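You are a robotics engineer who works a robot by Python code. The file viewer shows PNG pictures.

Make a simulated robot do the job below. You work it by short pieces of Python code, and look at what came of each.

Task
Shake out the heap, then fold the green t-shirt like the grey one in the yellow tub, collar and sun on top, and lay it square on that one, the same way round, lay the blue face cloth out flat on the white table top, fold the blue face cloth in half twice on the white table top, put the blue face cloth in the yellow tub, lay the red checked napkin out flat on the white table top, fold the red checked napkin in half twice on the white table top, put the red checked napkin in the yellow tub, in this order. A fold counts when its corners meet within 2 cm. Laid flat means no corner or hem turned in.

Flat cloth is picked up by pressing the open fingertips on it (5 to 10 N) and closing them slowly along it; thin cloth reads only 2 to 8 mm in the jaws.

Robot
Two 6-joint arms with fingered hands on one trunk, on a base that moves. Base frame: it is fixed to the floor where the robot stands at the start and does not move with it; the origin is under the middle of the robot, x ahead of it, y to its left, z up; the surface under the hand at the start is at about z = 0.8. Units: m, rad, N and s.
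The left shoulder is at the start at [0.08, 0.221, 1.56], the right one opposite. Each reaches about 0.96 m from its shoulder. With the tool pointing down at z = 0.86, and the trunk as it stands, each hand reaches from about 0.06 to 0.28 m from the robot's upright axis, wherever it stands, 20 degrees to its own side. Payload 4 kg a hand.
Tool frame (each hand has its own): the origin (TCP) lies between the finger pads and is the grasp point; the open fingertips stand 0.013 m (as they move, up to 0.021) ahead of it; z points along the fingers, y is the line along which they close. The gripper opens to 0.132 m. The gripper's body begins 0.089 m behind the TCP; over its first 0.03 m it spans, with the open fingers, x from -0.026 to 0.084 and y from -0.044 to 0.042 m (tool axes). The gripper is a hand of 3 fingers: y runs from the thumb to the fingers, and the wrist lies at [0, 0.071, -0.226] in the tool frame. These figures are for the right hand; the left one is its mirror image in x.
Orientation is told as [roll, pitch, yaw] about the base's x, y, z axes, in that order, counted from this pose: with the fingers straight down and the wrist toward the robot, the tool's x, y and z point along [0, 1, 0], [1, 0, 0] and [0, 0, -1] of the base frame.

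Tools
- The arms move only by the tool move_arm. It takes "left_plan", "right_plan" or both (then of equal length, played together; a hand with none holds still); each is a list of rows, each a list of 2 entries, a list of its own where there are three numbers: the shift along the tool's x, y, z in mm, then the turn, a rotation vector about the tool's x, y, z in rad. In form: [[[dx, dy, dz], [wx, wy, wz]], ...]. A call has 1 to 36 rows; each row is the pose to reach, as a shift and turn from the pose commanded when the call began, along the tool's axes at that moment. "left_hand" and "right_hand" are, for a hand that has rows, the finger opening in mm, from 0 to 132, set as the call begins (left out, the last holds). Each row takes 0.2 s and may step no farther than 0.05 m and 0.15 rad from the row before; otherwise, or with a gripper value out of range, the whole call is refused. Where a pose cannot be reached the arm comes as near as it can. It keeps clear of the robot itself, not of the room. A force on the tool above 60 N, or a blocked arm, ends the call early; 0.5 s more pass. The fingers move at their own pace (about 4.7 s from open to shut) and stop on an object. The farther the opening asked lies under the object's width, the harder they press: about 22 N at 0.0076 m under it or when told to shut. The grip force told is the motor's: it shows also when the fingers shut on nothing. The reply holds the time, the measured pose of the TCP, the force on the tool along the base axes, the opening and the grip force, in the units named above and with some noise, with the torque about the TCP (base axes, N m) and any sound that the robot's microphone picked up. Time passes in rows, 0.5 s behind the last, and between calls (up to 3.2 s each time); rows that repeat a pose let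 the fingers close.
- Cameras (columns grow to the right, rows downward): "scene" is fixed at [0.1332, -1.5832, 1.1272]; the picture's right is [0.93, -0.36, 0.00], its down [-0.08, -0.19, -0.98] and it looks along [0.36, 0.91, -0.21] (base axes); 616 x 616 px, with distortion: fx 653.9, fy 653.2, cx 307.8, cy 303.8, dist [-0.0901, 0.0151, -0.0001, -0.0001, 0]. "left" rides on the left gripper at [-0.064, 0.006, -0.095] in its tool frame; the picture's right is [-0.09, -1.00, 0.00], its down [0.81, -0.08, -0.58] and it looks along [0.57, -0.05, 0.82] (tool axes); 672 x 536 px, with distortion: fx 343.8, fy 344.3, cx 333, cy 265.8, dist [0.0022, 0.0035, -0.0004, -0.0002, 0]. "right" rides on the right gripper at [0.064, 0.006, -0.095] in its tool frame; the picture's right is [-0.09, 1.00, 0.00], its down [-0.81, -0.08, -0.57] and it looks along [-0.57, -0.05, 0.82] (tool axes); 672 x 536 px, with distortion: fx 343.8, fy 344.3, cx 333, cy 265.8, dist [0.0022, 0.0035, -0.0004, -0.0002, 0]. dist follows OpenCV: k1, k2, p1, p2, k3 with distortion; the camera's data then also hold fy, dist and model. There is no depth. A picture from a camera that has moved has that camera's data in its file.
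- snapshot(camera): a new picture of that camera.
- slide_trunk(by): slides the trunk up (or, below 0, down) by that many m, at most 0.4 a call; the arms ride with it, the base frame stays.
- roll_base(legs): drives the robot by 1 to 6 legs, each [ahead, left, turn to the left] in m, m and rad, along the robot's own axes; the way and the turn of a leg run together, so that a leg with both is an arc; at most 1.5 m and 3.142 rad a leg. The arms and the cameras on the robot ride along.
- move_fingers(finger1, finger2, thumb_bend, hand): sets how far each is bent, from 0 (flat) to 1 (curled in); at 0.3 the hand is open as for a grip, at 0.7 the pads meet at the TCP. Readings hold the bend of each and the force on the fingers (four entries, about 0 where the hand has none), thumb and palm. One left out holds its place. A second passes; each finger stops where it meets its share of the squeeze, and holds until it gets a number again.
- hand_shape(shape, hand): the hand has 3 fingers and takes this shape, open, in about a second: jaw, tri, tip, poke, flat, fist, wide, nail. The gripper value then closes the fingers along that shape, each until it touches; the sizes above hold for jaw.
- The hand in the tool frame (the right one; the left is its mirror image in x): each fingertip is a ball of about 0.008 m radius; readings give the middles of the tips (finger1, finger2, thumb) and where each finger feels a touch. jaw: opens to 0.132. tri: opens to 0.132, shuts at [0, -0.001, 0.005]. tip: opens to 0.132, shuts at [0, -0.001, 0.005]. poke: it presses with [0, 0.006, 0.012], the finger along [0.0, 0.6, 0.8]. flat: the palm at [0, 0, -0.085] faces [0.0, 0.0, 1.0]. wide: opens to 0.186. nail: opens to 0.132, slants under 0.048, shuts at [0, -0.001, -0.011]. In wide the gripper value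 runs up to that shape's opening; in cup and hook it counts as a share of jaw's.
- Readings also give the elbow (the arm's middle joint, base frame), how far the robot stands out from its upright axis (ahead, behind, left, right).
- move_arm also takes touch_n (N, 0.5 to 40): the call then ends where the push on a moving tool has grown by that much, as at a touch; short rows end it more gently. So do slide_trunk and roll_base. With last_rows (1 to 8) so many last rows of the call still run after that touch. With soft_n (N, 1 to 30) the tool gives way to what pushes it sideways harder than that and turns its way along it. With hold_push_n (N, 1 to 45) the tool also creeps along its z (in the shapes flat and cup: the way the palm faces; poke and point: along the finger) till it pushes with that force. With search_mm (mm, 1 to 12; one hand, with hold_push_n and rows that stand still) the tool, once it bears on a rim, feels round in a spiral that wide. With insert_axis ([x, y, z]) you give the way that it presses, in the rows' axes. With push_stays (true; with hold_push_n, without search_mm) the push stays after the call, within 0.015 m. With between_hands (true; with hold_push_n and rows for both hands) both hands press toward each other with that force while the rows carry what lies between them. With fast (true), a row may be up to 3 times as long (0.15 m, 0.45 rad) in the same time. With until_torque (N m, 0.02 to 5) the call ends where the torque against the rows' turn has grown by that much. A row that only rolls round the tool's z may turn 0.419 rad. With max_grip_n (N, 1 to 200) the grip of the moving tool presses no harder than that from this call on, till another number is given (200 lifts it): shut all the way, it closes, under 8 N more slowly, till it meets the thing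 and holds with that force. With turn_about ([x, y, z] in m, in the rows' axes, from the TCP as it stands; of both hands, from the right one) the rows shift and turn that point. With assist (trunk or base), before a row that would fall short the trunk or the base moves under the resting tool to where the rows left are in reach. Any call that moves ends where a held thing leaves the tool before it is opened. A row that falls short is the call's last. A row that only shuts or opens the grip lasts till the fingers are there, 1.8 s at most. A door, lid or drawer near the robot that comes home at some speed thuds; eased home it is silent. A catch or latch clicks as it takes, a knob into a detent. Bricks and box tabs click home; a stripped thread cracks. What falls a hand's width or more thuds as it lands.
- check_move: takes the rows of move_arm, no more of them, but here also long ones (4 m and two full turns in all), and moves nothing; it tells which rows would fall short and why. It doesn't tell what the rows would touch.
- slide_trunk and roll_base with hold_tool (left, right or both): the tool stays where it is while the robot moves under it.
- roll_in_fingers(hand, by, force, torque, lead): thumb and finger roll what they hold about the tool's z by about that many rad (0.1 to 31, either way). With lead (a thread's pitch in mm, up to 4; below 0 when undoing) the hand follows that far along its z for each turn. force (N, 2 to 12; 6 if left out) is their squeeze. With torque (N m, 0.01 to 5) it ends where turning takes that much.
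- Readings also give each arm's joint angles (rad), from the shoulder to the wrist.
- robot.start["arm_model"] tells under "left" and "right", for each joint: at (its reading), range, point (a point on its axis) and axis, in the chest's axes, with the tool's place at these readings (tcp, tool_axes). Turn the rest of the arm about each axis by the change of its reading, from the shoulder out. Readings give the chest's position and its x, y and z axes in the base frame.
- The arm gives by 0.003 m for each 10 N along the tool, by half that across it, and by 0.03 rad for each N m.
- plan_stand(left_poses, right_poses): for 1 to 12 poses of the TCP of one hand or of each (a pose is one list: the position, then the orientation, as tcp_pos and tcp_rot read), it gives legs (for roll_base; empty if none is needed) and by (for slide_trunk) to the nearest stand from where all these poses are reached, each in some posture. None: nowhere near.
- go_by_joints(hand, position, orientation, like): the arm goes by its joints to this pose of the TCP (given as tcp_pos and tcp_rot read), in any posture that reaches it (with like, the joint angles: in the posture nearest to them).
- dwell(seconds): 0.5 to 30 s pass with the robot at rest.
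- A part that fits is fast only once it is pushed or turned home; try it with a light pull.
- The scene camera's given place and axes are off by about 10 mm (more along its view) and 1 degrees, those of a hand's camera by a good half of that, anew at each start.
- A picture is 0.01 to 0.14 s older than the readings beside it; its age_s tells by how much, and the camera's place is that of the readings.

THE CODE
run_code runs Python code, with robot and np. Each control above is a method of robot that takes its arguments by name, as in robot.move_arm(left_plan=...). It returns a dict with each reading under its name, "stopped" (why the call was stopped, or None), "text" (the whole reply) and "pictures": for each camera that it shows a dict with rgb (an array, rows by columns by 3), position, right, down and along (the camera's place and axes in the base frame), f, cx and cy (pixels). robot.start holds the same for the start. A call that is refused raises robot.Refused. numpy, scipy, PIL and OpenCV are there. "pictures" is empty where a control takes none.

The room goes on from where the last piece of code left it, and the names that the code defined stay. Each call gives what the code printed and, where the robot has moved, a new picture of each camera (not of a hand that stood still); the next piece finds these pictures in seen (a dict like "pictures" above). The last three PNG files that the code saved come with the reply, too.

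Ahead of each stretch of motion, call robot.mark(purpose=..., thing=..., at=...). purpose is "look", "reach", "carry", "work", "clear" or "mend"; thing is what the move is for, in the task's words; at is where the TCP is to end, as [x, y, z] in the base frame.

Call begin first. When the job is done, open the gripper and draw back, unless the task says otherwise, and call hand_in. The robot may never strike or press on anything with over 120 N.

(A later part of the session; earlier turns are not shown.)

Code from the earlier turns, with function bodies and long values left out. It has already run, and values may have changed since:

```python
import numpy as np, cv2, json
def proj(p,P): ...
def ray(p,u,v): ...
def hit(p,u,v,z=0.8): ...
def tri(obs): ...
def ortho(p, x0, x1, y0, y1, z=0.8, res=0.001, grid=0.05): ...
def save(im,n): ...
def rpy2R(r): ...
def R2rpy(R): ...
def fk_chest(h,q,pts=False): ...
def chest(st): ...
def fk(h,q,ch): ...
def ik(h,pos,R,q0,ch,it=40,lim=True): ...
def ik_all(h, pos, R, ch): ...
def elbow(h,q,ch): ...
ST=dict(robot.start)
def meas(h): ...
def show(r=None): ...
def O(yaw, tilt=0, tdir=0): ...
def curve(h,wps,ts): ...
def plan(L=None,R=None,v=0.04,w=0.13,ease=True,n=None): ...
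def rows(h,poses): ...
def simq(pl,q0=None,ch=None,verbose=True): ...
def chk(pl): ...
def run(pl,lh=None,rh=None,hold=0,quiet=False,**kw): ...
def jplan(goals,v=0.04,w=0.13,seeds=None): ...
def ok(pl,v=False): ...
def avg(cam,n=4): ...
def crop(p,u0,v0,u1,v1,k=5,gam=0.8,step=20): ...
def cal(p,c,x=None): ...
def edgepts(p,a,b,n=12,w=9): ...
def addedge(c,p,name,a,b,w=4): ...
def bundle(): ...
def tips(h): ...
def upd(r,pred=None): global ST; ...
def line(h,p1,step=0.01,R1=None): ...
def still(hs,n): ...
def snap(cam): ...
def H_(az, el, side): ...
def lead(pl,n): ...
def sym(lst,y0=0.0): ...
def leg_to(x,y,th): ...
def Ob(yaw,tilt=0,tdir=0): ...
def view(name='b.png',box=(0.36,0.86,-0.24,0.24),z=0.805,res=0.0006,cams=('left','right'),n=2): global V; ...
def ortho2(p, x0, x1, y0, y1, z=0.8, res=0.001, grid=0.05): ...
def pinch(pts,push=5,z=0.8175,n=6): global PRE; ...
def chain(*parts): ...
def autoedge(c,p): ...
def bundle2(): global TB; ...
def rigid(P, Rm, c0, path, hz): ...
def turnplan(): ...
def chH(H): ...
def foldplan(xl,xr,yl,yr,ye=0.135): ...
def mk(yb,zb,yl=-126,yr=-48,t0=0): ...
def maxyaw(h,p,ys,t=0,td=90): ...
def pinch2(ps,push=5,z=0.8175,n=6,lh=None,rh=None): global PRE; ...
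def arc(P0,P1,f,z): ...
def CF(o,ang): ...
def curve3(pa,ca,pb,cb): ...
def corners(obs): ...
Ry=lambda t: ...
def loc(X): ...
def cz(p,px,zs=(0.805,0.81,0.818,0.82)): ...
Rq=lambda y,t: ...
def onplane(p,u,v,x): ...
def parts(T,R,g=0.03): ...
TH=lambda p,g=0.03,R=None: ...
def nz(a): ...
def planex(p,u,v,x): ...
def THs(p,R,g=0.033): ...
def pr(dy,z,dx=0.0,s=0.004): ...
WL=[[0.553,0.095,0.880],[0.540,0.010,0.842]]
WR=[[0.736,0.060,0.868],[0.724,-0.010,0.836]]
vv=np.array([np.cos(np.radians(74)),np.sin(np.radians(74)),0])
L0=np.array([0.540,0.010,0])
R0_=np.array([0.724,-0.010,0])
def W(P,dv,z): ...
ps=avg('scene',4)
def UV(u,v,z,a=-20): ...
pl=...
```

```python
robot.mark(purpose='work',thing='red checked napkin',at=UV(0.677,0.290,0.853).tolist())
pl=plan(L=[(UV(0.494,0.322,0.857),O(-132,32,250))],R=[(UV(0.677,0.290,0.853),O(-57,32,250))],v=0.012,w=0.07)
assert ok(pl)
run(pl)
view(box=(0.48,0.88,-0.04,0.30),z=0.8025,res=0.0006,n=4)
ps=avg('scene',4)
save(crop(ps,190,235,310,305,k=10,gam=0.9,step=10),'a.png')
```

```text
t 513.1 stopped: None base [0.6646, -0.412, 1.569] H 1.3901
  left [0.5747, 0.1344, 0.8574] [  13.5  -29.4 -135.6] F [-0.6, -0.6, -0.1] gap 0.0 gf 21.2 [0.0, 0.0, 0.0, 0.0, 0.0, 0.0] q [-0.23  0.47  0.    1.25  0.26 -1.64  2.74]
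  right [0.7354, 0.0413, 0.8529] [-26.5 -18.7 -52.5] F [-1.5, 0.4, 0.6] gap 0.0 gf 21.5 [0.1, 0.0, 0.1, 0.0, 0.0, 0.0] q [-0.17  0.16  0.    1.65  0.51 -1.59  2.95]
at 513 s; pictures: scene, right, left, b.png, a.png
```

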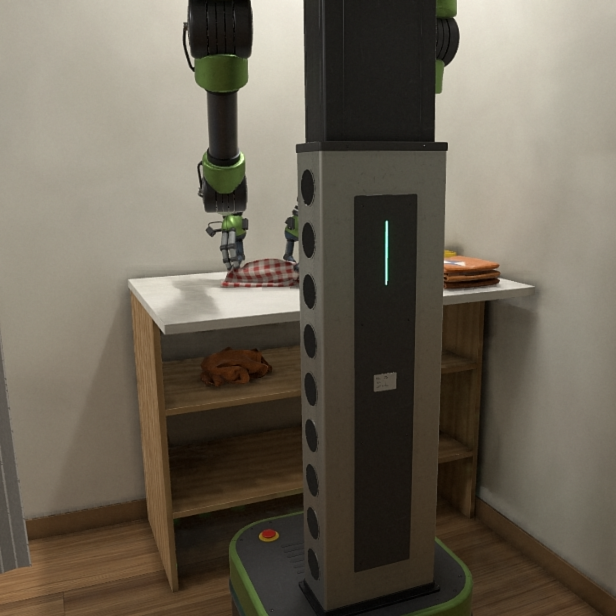

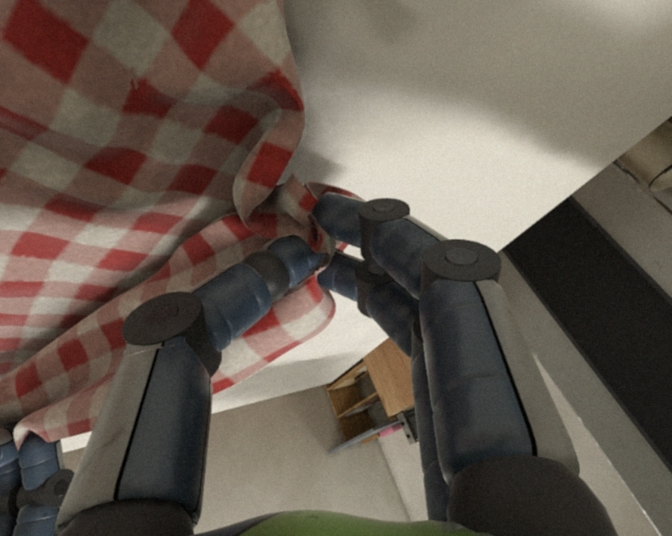

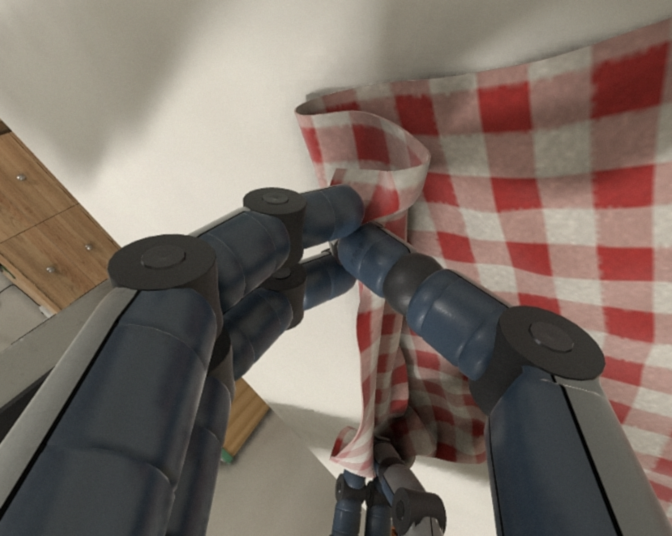

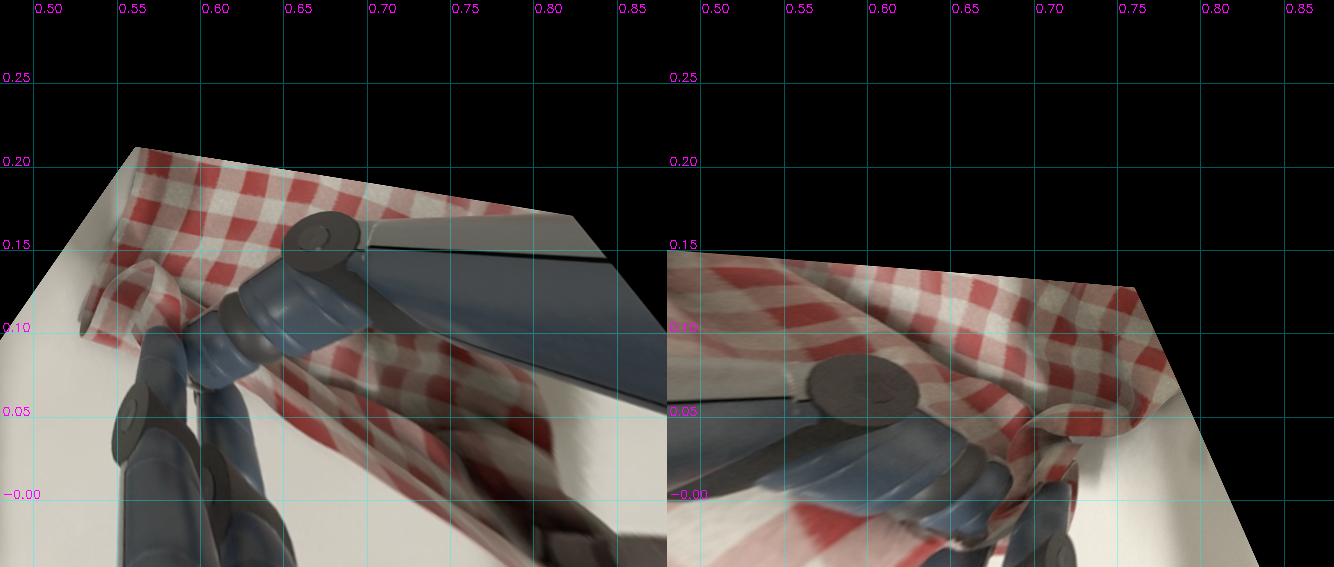

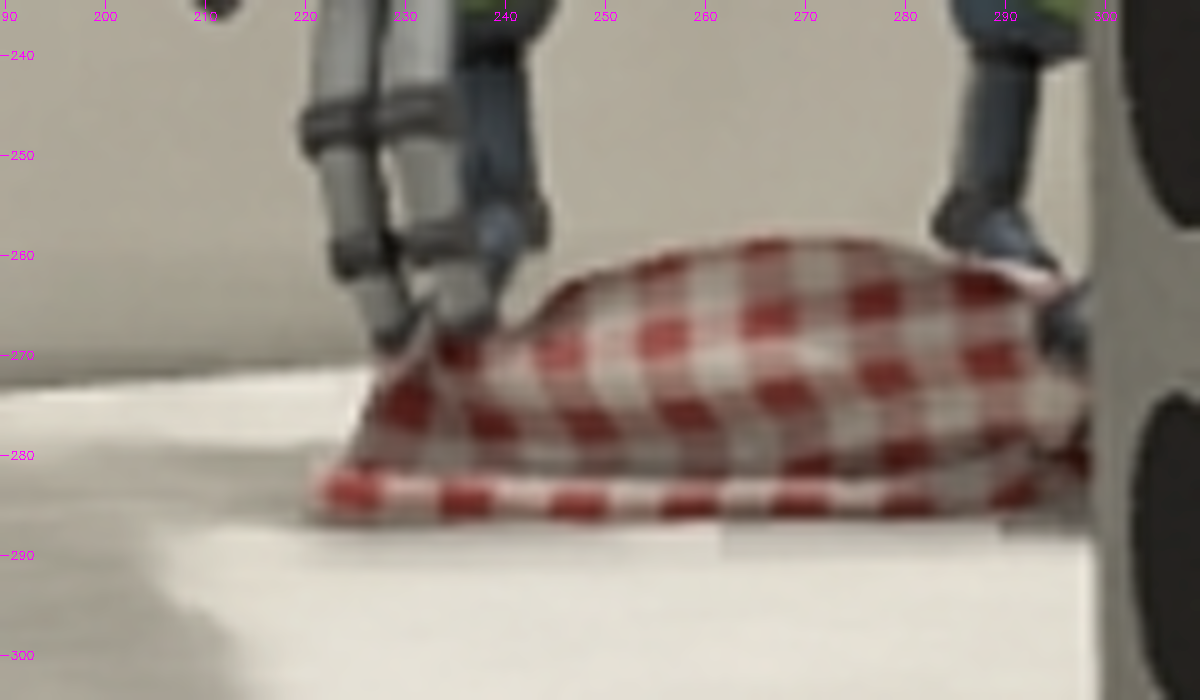

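```python
robot.mark(purpose='work',thing='red checked napkin',at=UV(0.679,0.356,0.838).tolist())
pl=plan(L=[(UV(0.494,0.352,0.852),None),(UV(0.493,0.376,0.838),O(-132,30,250))],R=[(UV(0.678,0.326,0.850),None),(UV(0.679,0.356,0.838),O(-58,30,250))],v=0.011,w=0.07)
assert ok(pl,True)
run(pl)
view(box=(0.48,0.88,-0.04,0.30),z=0.8025,res=0.0006,n=4)
ps=avg('scene',4)
save(crop(ps,190,235,310,305,k=10,gam=0.9,step=10),'a.png')
```

```text
left 8 rows err 0.0002 0.000 elbow z 1.08 jump 0.06 qmin [-0.23  0.49  0.    0.9   0.26 -1.62  2.69] qmax [-0.22  0.64  0.    1.2   0.26 -1.44  2.73]
right 8 rows err 0.0002 0.000 elbow z 1.03 jump 0.04 qmin [-0.16  0.18  0.    1.41  0.49 -1.59  2.85] qmax [-0.11  0.3   0.    1.62  0.51 -1.51  2.94]
t 515.8 stopped: None base [0.6646, -0.412, 1.569] H 1.3902
  left [0.5918, 0.1846, 0.8376] [  12.1  -27.8 -135.4] F [-0.2, -1.2, 0.4] gap 0.0 gf 22.2 [0.0, 0.0, 0.0, 0.0, 0.0, 0.0] q [-0.24  0.62  0.    0.94  0.26 -1.46  2.7 ]
  right [0.7601, 0.1023, 0.8378] [-24.6 -17.7 -54.1] F [-2.1, -0.3, 1.3] gap 0.0 gf 22.2 [0.1, 0.0, 0.0, 0.0, 0.0, 0.1] q [-0.1   0.28  0.    1.44  0.5  -1.52  2.86]
at 516 s; pictures: scene, right, left, b.png, a.png
```

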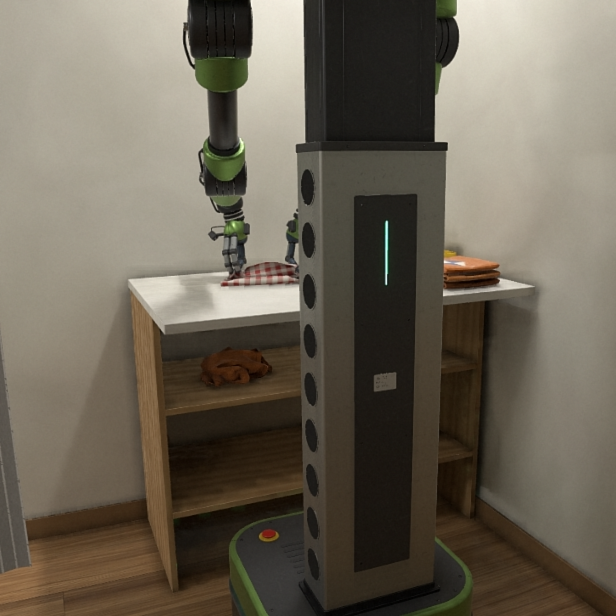

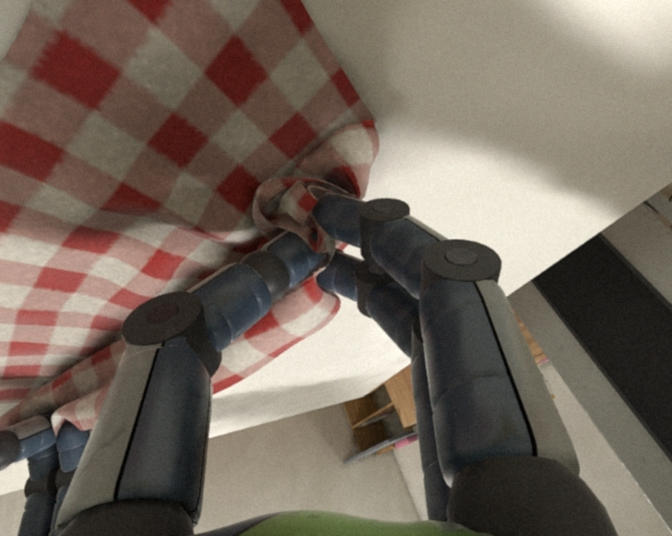

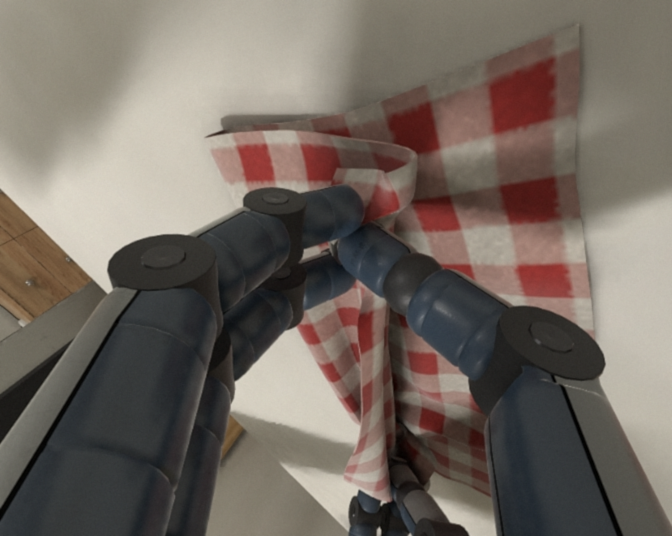

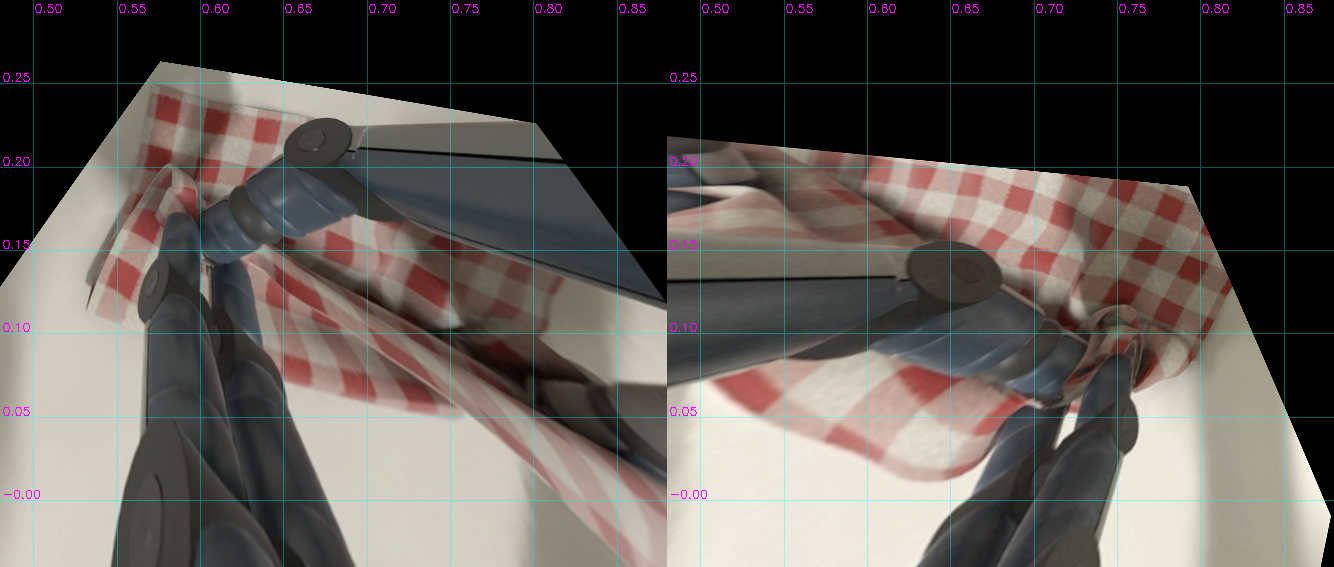

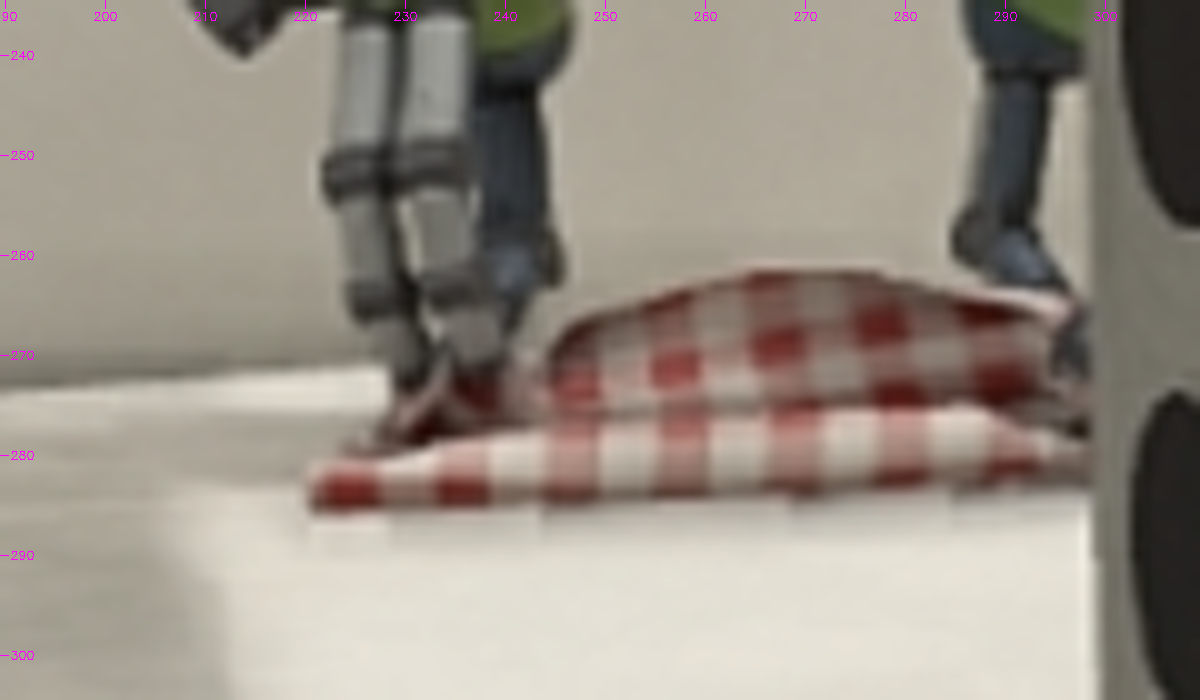

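```python
robot.mark(purpose='clear',thing='red checked napkin',at=UV(0.66,0.40,0.93).tolist())
pl=chain(lambda:still(['left','right'],2),
 lambda:plan(L=[(UV(0.486,0.405,0.830),O(-132,14,250)),(UV(0.476,0.445,0.829),O(-132,0,250))],R=[(UV(0.686,0.388,0.831),O(-58,14,250)),(UV(0.698,0.432,0.830),O(-58,0,250))],v=0.012,w=0.09),
 lambda:plan(L=[(UV(0.470,0.45,0.87),None),(UV(0.47,0.40,0.935),O(-150))],R=[(UV(0.70,0.435,0.87),None),(UV(0.69,0.40,0.935),O(-45))],v=0.03))
assert ok(pl,True)
run(pl,lh=24,rh=24)
view(box=(0.48,0.88,-0.04,0.30),z=0.806,res=0.0006,n=4)
ps=avg('scene',4)
save(crop(ps,190,235,310,305,k=10,gam=0.9,step=10),'a.png')
```

```text
left 17 rows err 0.0002 0.000 elbow z 1.06 jump 0.13 qmin [-0.23  0.42  0.    0.9   0.26 -1.5   2.32] qmax [-0.13  0.64  0.    1.55  0.53 -1.04  2.69]
right 17 rows err 0.0002 0.000 elbow z 1.03 jump 0.09 qmin [-0.13  0.17  0.    1.42  0.31 -1.51  2.57] qmax [-0.1   0.3   0.    1.88  0.5  -1.14  2.85]
t 520.5 stopped: None base [0.6646, -0.412, 1.569] H 1.3902
  left [0.5782, 0.215, 0.9348] [ 1.000e-01 -1.000e-01 -1.497e+02] F [0.6, 0.1, 0.1] gap 0.0247 gf 0.1 [0.0, 0.0, 0.0, 0.0, 0.1, 0.1] q [-0.14  0.41  0.    1.57  0.53 -1.51  2.34]
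  right [0.7849, 0.14, 0.9352] [  0.2  -0.2 -45. ] F [0.0, -0.7, 1.0] gap 0.0248 gf 0.1 [0.0, 0.0, 0.0, 0.0, 0.0, 0.1] q [-0.13  0.18  0.    1.9   0.4  -1.5   2.57]
at 520 s; pictures: scene, right, left, b.png, a.png
```

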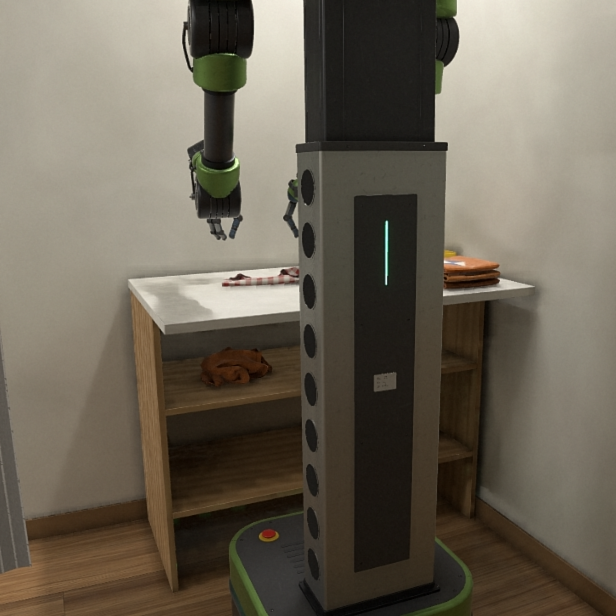

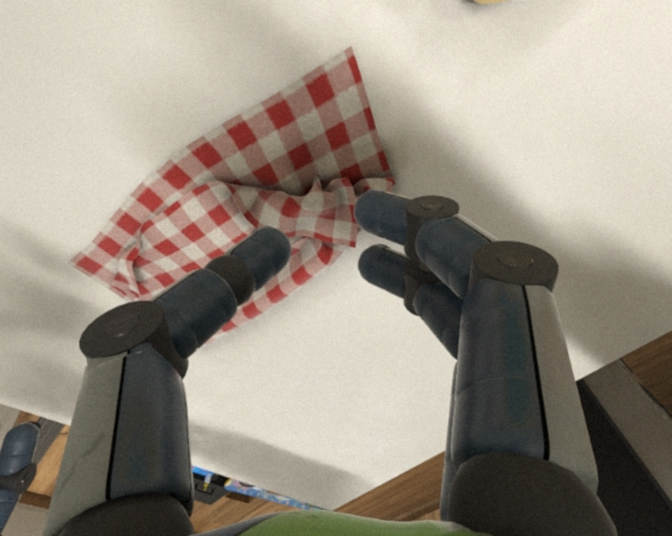

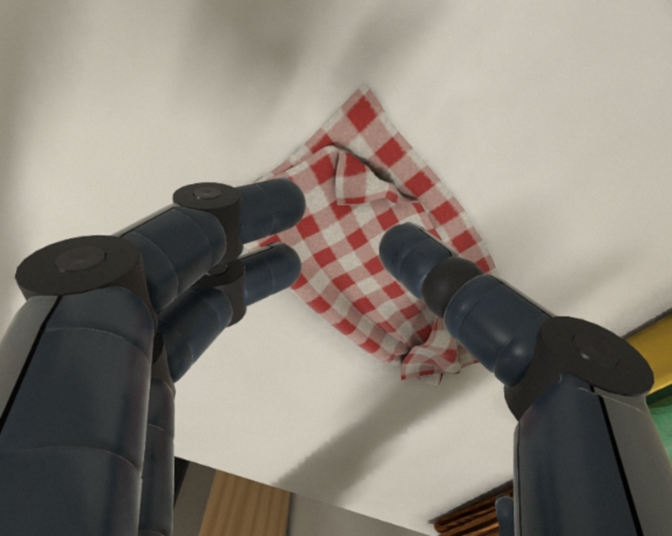

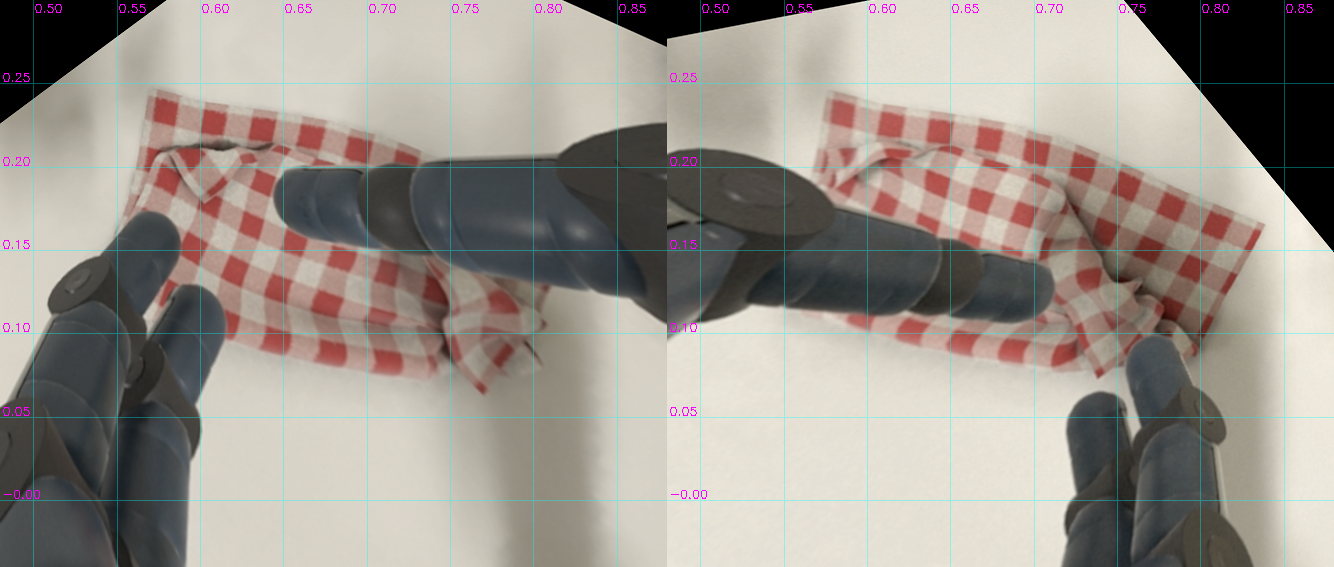

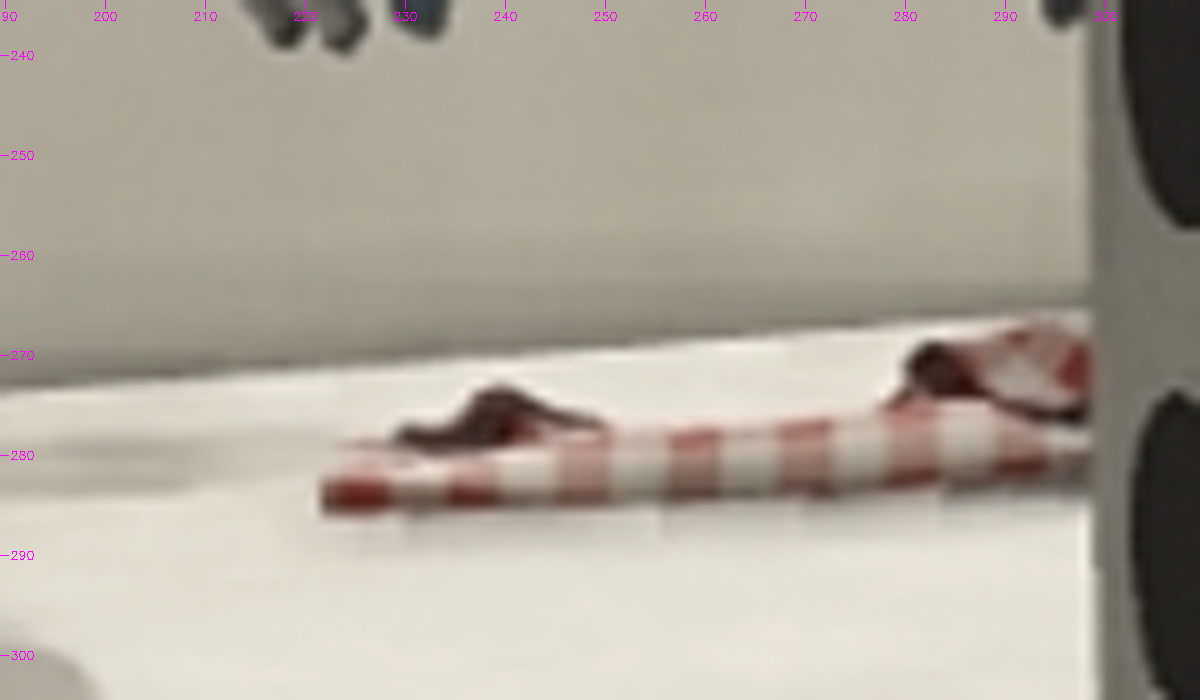

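```python
PL=cal(avg('left',10),'left');PR=cal(avg('right',10),'right')
save(np.hstack([crop(PL,300,80,440,230,k=5,gam=0.75,step=10),crop(PR,60,190,200,340,k=5,gam=0.9,step=10)]),'a.png')
save(np.hstack([crop(PL,370,290,500,400,k=6,gam=0.75,step=10)[:660],crop(PR,220,150,410,282,k=5,gam=0.9,step=10)[:660]]),'b.png')
```

```text
at 520 s; pictures: a.png, b.png
```

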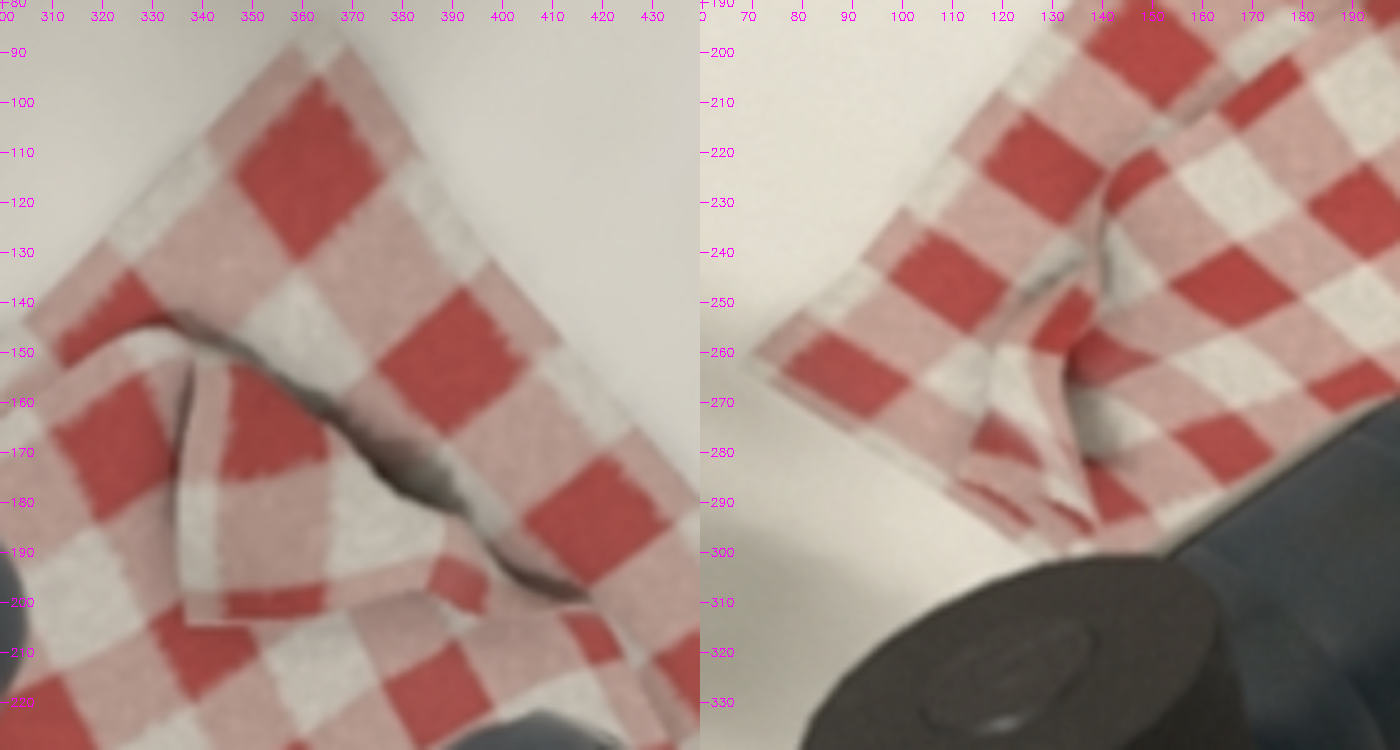

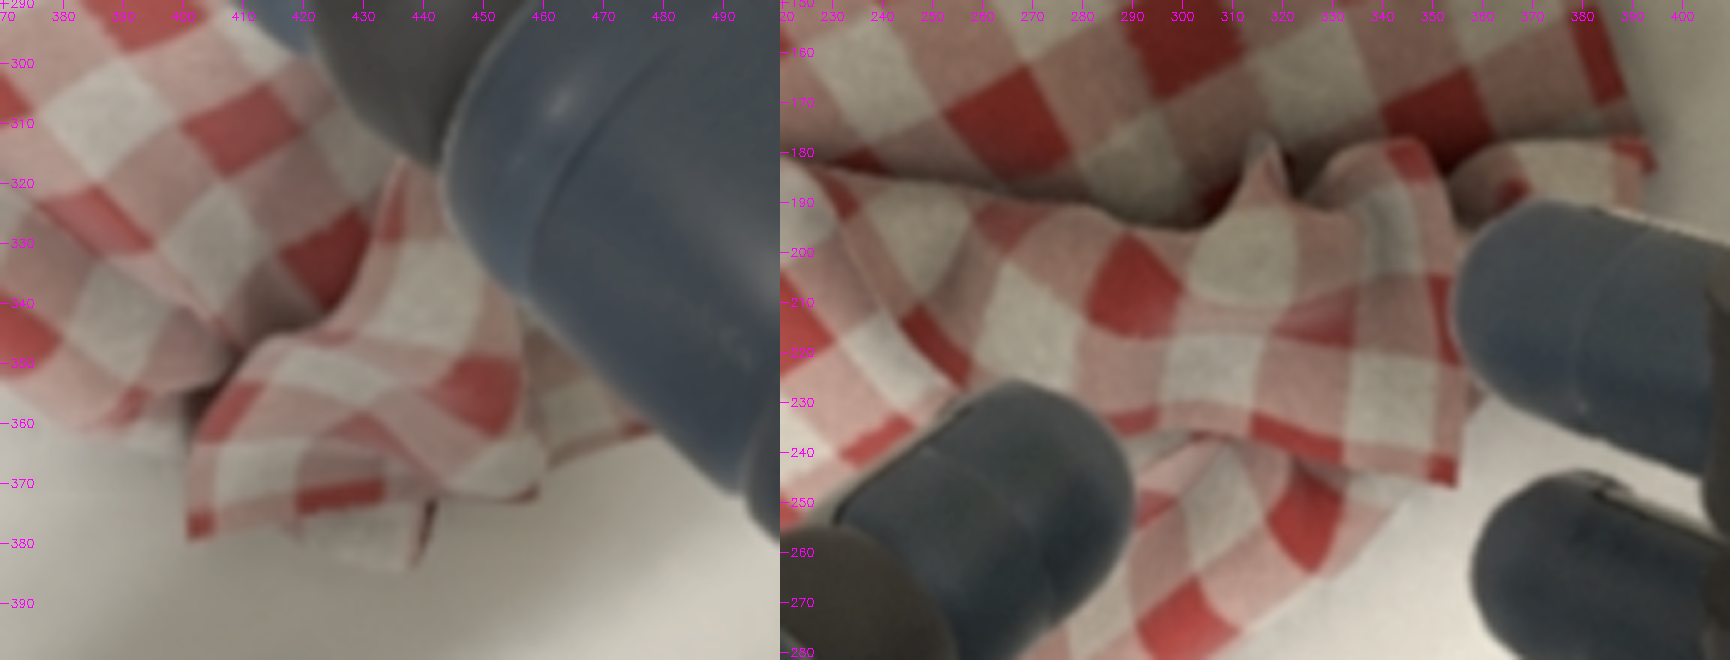

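```python
def T2(l,r):
    X,e=tri([(PL,*l),(PR,*r)]);return X.round(4),np.round(np.linalg.norm(e),1)
print('A tip',T2((336.5,204),(140,297)))
print('A hem red2 start',T2((385,196),(131,261)))
print('A hem red2 end',T2((397,202),(137,250)))
print('A hem red3',T2((413,202),(141,232)))
print('A crease left',T2((338,149),(111,285)))
print('D',T2((363,84),(69,262)))
print('B tip',T2((401,380),(355,247)))
print('B edge red2a',T2((419,375),(355,218)))
print('B edge red2b',T2((433,373),(353,204)))
print('B edge red3',T2((459,372),(347,178)))
print('B hem red2',T2((403,363),(332,242)),T2((411,353),(314,236)))
print('fold right end',T2((438,384),(395,183)))
print('C',hit(PR,351,47,0.803))
print('fold pts',[hit(PL,*px,0.812).round(3) for px in ((300,290),(340,330),(390,361))])
```

```text
A tip (array([0.5972, 0.1851, 0.8235]), np.float64(0.7))
A hem red2 start (array([0.6208, 0.2054, 0.8164]), np.float64(0.1))
A hem red2 end (array([0.6312, 0.2062, 0.8134]), np.float64(0.1))
A hem red3 (array([0.6429, 0.2109, 0.8064]), np.float64(0.1))
A crease left (array([0.5796, 0.2098, 0.8099]), np.float64(0.4))
D (array([0.5707, 0.2464, 0.8   ]), np.float64(1.6))
B tip (array([0.7475, 0.0826, 0.8277]), np.float64(0.3))
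B edge red2a (array([0.7622, 0.0942, 0.8211]), np.float64(3.0))
B edge red2b (array([0.77  , 0.1035, 0.8217]), np.float64(1.7))
B edge red3 (array([0.7828, 0.1209, 0.8259]), np.float64(0.2))
B hem red2 (array([0.7378, 0.0965, 0.8224]), np.float64(0.1)) (array([0.7337, 0.1105, 0.8229]), np.float64(0.7))
fold right end (array([0.7973, 0.0874, 0.8118]), np.float64(2.5))
C [0.83836279 0.16480352 0.803     ]
fold pts [array([0.622, 0.104, 0.812]), array([0.674, 0.087, 0.812]), array([0.736, 0.083, 0.812])]
at 520 s; pictures: none, as the robot has not moved
```

```python
RLp=O(-115,12,65);RRp=O(-58,25,122)
g=0.028
def tcp_for(P,R,off): return np.array(P)-R@np.array(off)
sL=tcp_for([0.5925,0.175,0.8158],RLp,[0,g/2+0.008,0.005])
sR=tcp_for([0.7458,0.0715,0.819],RRp,[-0.012,g/2+0.008,0.005])
eL=tcp_for([0.603,0.200,0.821],RLp,[0,0.003,0.004])
eR=tcp_for([0.751,0.100,0.833],RRp,[-0.012,0.003,0.004])
print(sL,eL,sR,eR)
pl=chain(lambda:plan(L=[(sL+[-0.002,-0.004,0.026],RLp)],R=[(sR+[0,-0.004,0.026],RRp)],v=0.025,w=0.11),lambda:plan(L=[(sL,None)],R=[(sR,None)],n=3))
print(ok(pl,True))
```

```text
[0.60115509 0.1935609  0.8252648 ] [0.60388868 0.20190578 0.82553633] [0.74653041 0.09297607 0.83282914] [0.76063158 0.10723121 0.83789309]
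left 11 rows err 0.0001 0.000 elbow z 1.02 jump 0.10 qmin [-0.24  0.13  0.    1.56  0.2  -1.47  2.35] qmax [-0.14  0.4   0.    1.65  0.52 -0.81  2.9 ]
right 11 rows err 0.0002 0.001 elbow z 1.01 jump 0.14 qmin [-0.2  -0.23  0.    1.88  0.41 -1.45  2.49] qmax [-0.13  0.17  0.    1.98  0.58 -0.63  2.59]
True
at 520 s; pictures: scene
```

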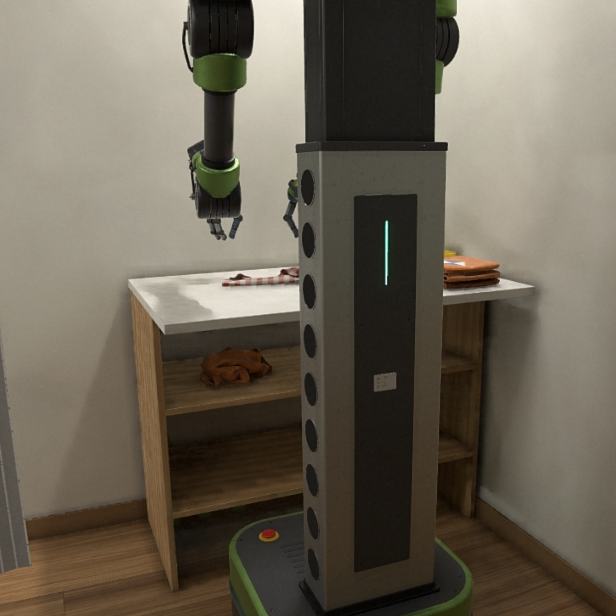

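```python
RRp=O(-74,25,106)
sR=tcp_for([0.7458,0.0715,0.819],RRp,[-0.007,g/2+0.008,0.005])
eR=tcp_for([0.751,0.100,0.833],RRp,[-0.007,0.003,0.004])
print(sR,eR)
robot.mark(purpose='mend',thing='red checked napkin',at=sR.tolist())
pl=chain(lambda:plan(L=[(sL+[-0.002,-0.004,0.026],RLp)],R=[(sR+[0,-0.004,0.026],RRp)],v=0.025,w=0.11),lambda:plan(L=[(sL,None)],R=[(sR,None)],n=3))
assert ok(pl,True)
run(pl,lh=28,rh=28)
PL2=cal(avg('left',6),'left');PR2=cal(avg('right',6),'right')
save(np.hstack([crop(PL2,230,110,450,330,k=3,gam=0.7,step=20),crop(PR2,200,110,420,330,k=3,gam=0.7,step=20)]),'a.png')
```

```text
[0.74761541 0.0905646  0.83282914] [0.75744535 0.10291807 0.83789309]
left 11 rows err 0.0001 0.000 elbow z 1.02 jump 0.10 qmin [-0.24  0.13  0.    1.56  0.2  -1.47  2.35] qmax [-0.14  0.4   0.    1.65  0.52 -0.81  2.9 ]
right 11 rows err 0.0239 0.261 elbow z 1.01 jump 0.15 qmin [-0.35 -0.25  0.    1.9  -0.11 -1.45  2.59] qmax [-0.14  0.16  0.    2.01  0.39 -0.53  3.  ]
right hand would fall short: row 7, 8, 9, 10, 11 (row 7: joint 6 at its end (1 is at the shoulder); short by 0.011 m and 0.07 rad; another posture of the arm reaches the last pose; with assist the robot looks for a place from which the rows are in reach)
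left fingertips at the last pose, as now bent (base frame): [[0.582, 0.182, 0.816], [0.604, 0.172, 0.816], [0.61, 0.213, 0.826]]
right fingertips at the last pose, as now bent (base frame): [[0.763, 0.078, 0.82], [0.74, 0.07, 0.82], [0.741, 0.11, 0.838]]
left 11 rows err 0.0001 0.000 elbow z 1.02 jump 0.10 qmin [-0.24  0.13  0.    1.56  0.2  -1.47  2.35] qmax [-0.14  0.4   0.    1.65  0.52 -0.81  2.9 ]
right 11 rows err 0.0239 0.261 elbow z 1.01 jump 0.15 qmin [-0.35 -0.25  0.    1.9  -0.11 -1.45  2.59] qmax [-0.14  0.16  0.    2.01  0.39 -0.53  3.  ]
Traceback (most recent call last):
  File "code209", line 7, in <module>
    assert ok(pl,True)
           ~~^^^^^^^^^
AssertionError
at 520 s; pictures: scene
```

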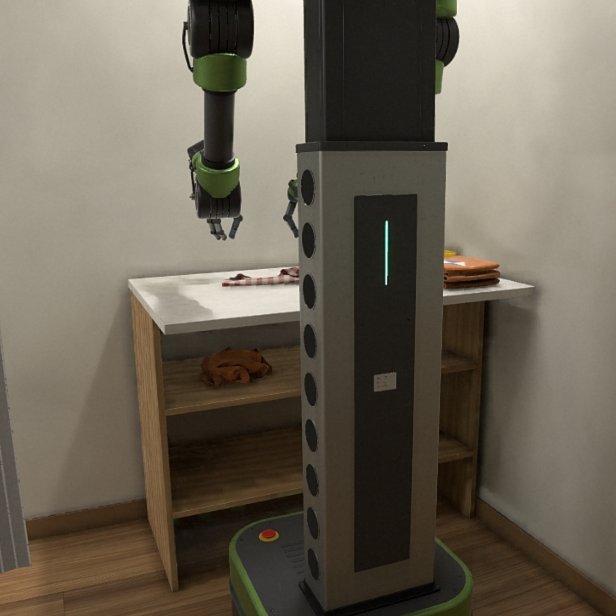

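```python
RRp=O(-64,25,118)
sR=tcp_for([0.7458,0.0715,0.819],RRp,[-0.010,g/2+0.008,0.005])
eR=tcp_for([0.751,0.100,0.833],RRp,[-0.010,0.003,0.004])
print(sR,eR)
robot.mark(purpose='mend',thing='red checked napkin',at=sR.tolist())
pl=chain(lambda:plan(L=[(sL+[-0.002,-0.004,0.026],RLp)],R=[(sR+[0,-0.004,0.026],RRp)],v=0.025,w=0.11),lambda:plan(L=[(sL,None)],R=[(sR,None)],n=3))
assert ok(pl,True)
run(pl,lh=28,rh=28)
PL2=cal(avg('left',6),'left');PR2=cal(avg('right',6),'right')
save(np.hstack([crop(PL2,230,110,450,330,k=3,gam=0.7,step=20),crop(PR2,200,110,420,330,k=3,gam=0.7,step=20)]),'a.png')
```

```text
[0.74708756 0.09200145 0.83267599] [0.75958298 0.10536834 0.83774482]
left 11 rows err 0.0001 0.000 elbow z 1.02 jump 0.10 qmin [-0.24  0.13  0.    1.56  0.2  -1.47  2.35] qmax [-0.14  0.4   0.    1.65  0.52 -0.81  2.9 ]
right 11 rows err 0.0002 0.000 elbow z 1.01 jump 0.15 qmin [-0.24 -0.25  0.    1.89  0.35 -1.45  2.58] qmax [-0.13  0.16  0.    1.99  0.4  -0.56  2.78]
t 523.3 stopped: None base [0.6646, -0.412, 1.569] H 1.3902
  left [0.6014, 0.1935, 0.8255] [  -0.2   12.  -115.1] F [-0.1, -0.1, 0.7] gap 0.0283 gf 0.0 [0.0, 0.0, 0.1, 0.1, 0.0, 0.1] q [-0.25  0.13  0.    1.58  0.2  -0.82  2.89]
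  right [0.7466, 0.0914, 0.8331] [ -1.1  24.8 -64.4] F [0.2, -1.3, 0.1] gap 0.0281 gf 0.0 [0.0, 0.0, 0.0, 0.0, 0.1, 0.0] q [-0.24 -0.25  0.    1.9   0.39 -0.57  2.74]
at 523 s; pictures: scene, right, left, a.png
```

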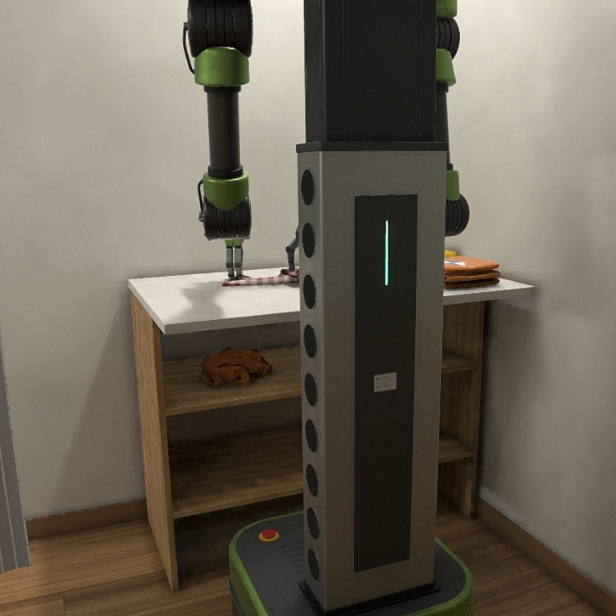

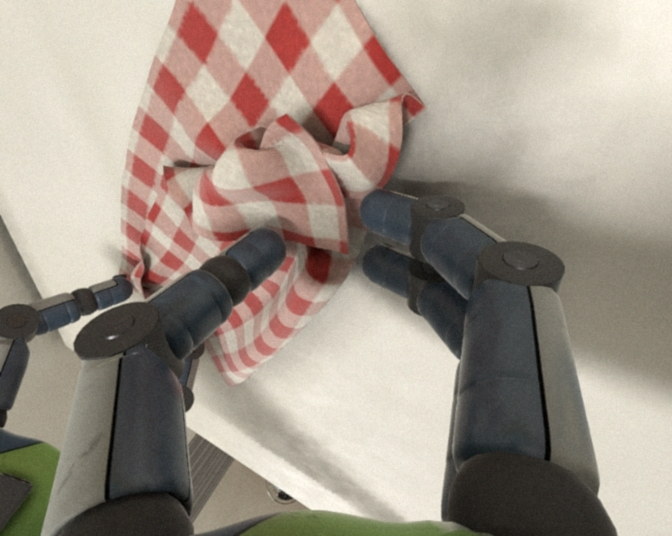

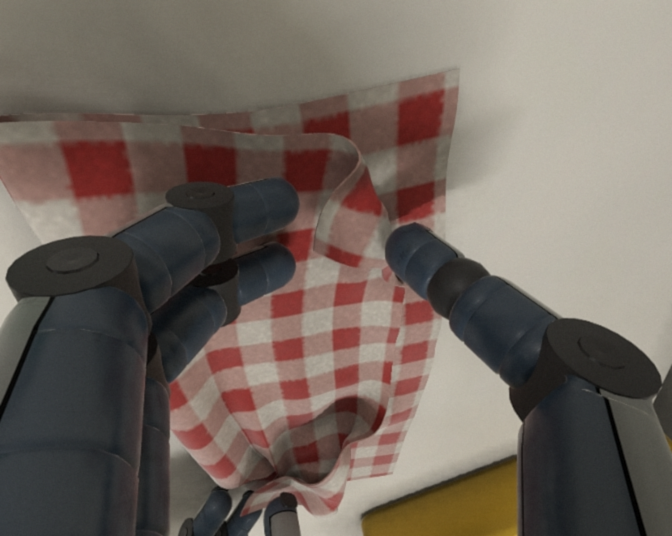

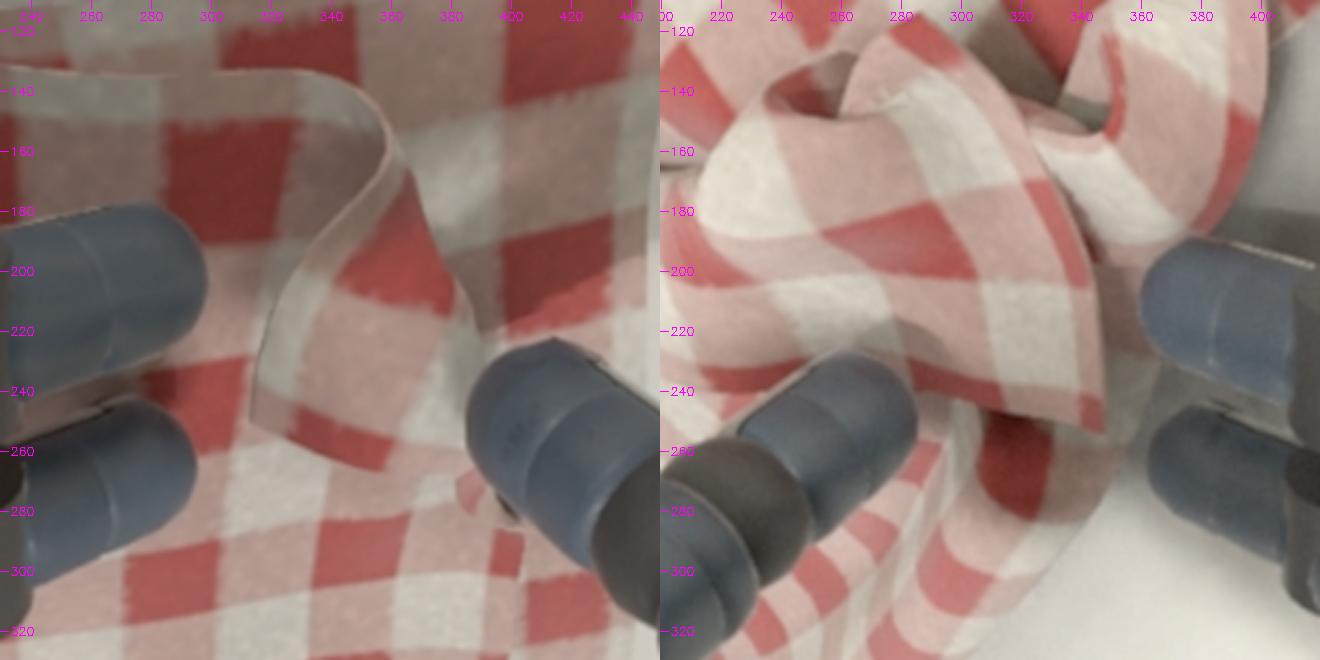

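```python
print(tri([(PR2,347.5,254),(PR,355,247),(PL,401,380)]),tri([(PL2,313,251),(PL,336.5,204),(PR,140,297)]))
pl=plan(L=[(eL,None)],R=[(eR,None)],n=5)
assert ok(pl)
run(pl,lh=0,rh=0,hold=3)
print(ST['left_fingertips'],ST['right_fingertips'])
PL2=cal(avg('left',6),'left');PR2=cal(avg('right',6),'right')
save(np.hstack([crop(PL2,230,110,450,330,k=3,gam=0.7,step=20),crop(PR2,200,110,420,330,k=3,gam=0.7,step=20)]),'a.png')
```

```text
(array([0.74727166, 0.08271934, 0.82805373]), [array([ 0.4, -1.1]), array([-0.2,  0.6]), array([0.1, 0.1])]) (array([0.59731886, 0.1849366 , 0.82367146]), [array([ 0.9, -1.1]), array([0.4, 0.2]), array([0.5, 0.5])])
t 525.6 stopped: None base [0.6646, -0.412, 1.569] H 1.3902
  left [0.6038, 0.2021, 0.8258] [  -0.2   12.  -115. ] F [0.5, -0.3, 0.5] gap 0.0 gf 22.1 [0.1, 0.0, 0.0, 0.0, 0.0, 0.0] q [-0.25  0.16  0.    1.55  0.2  -0.81  2.89]
  right [0.7595, 0.1052, 0.8376] [ -1.1  24.8 -64.3] F [0.6, -1.5, 0.2] gap 0.0 gf 22.6 [0.0, 0.0, 0.0, 0.1, 0.0, 0.0] q [-0.19 -0.22  0.    1.89  0.45 -0.61  2.66]
[[-0.0118, 0.0025, 0.0034], [0.0124, 0.0037, 0.0067], [0.0004, -0.0013, 0.0025]] [[0.0121, 0.0022, 0.0063], [-0.012, -0.0002, 0.004], [-0.0002, -0.0019, 0.004]]
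at 529 s; pictures: scene, right, left, a.png
```

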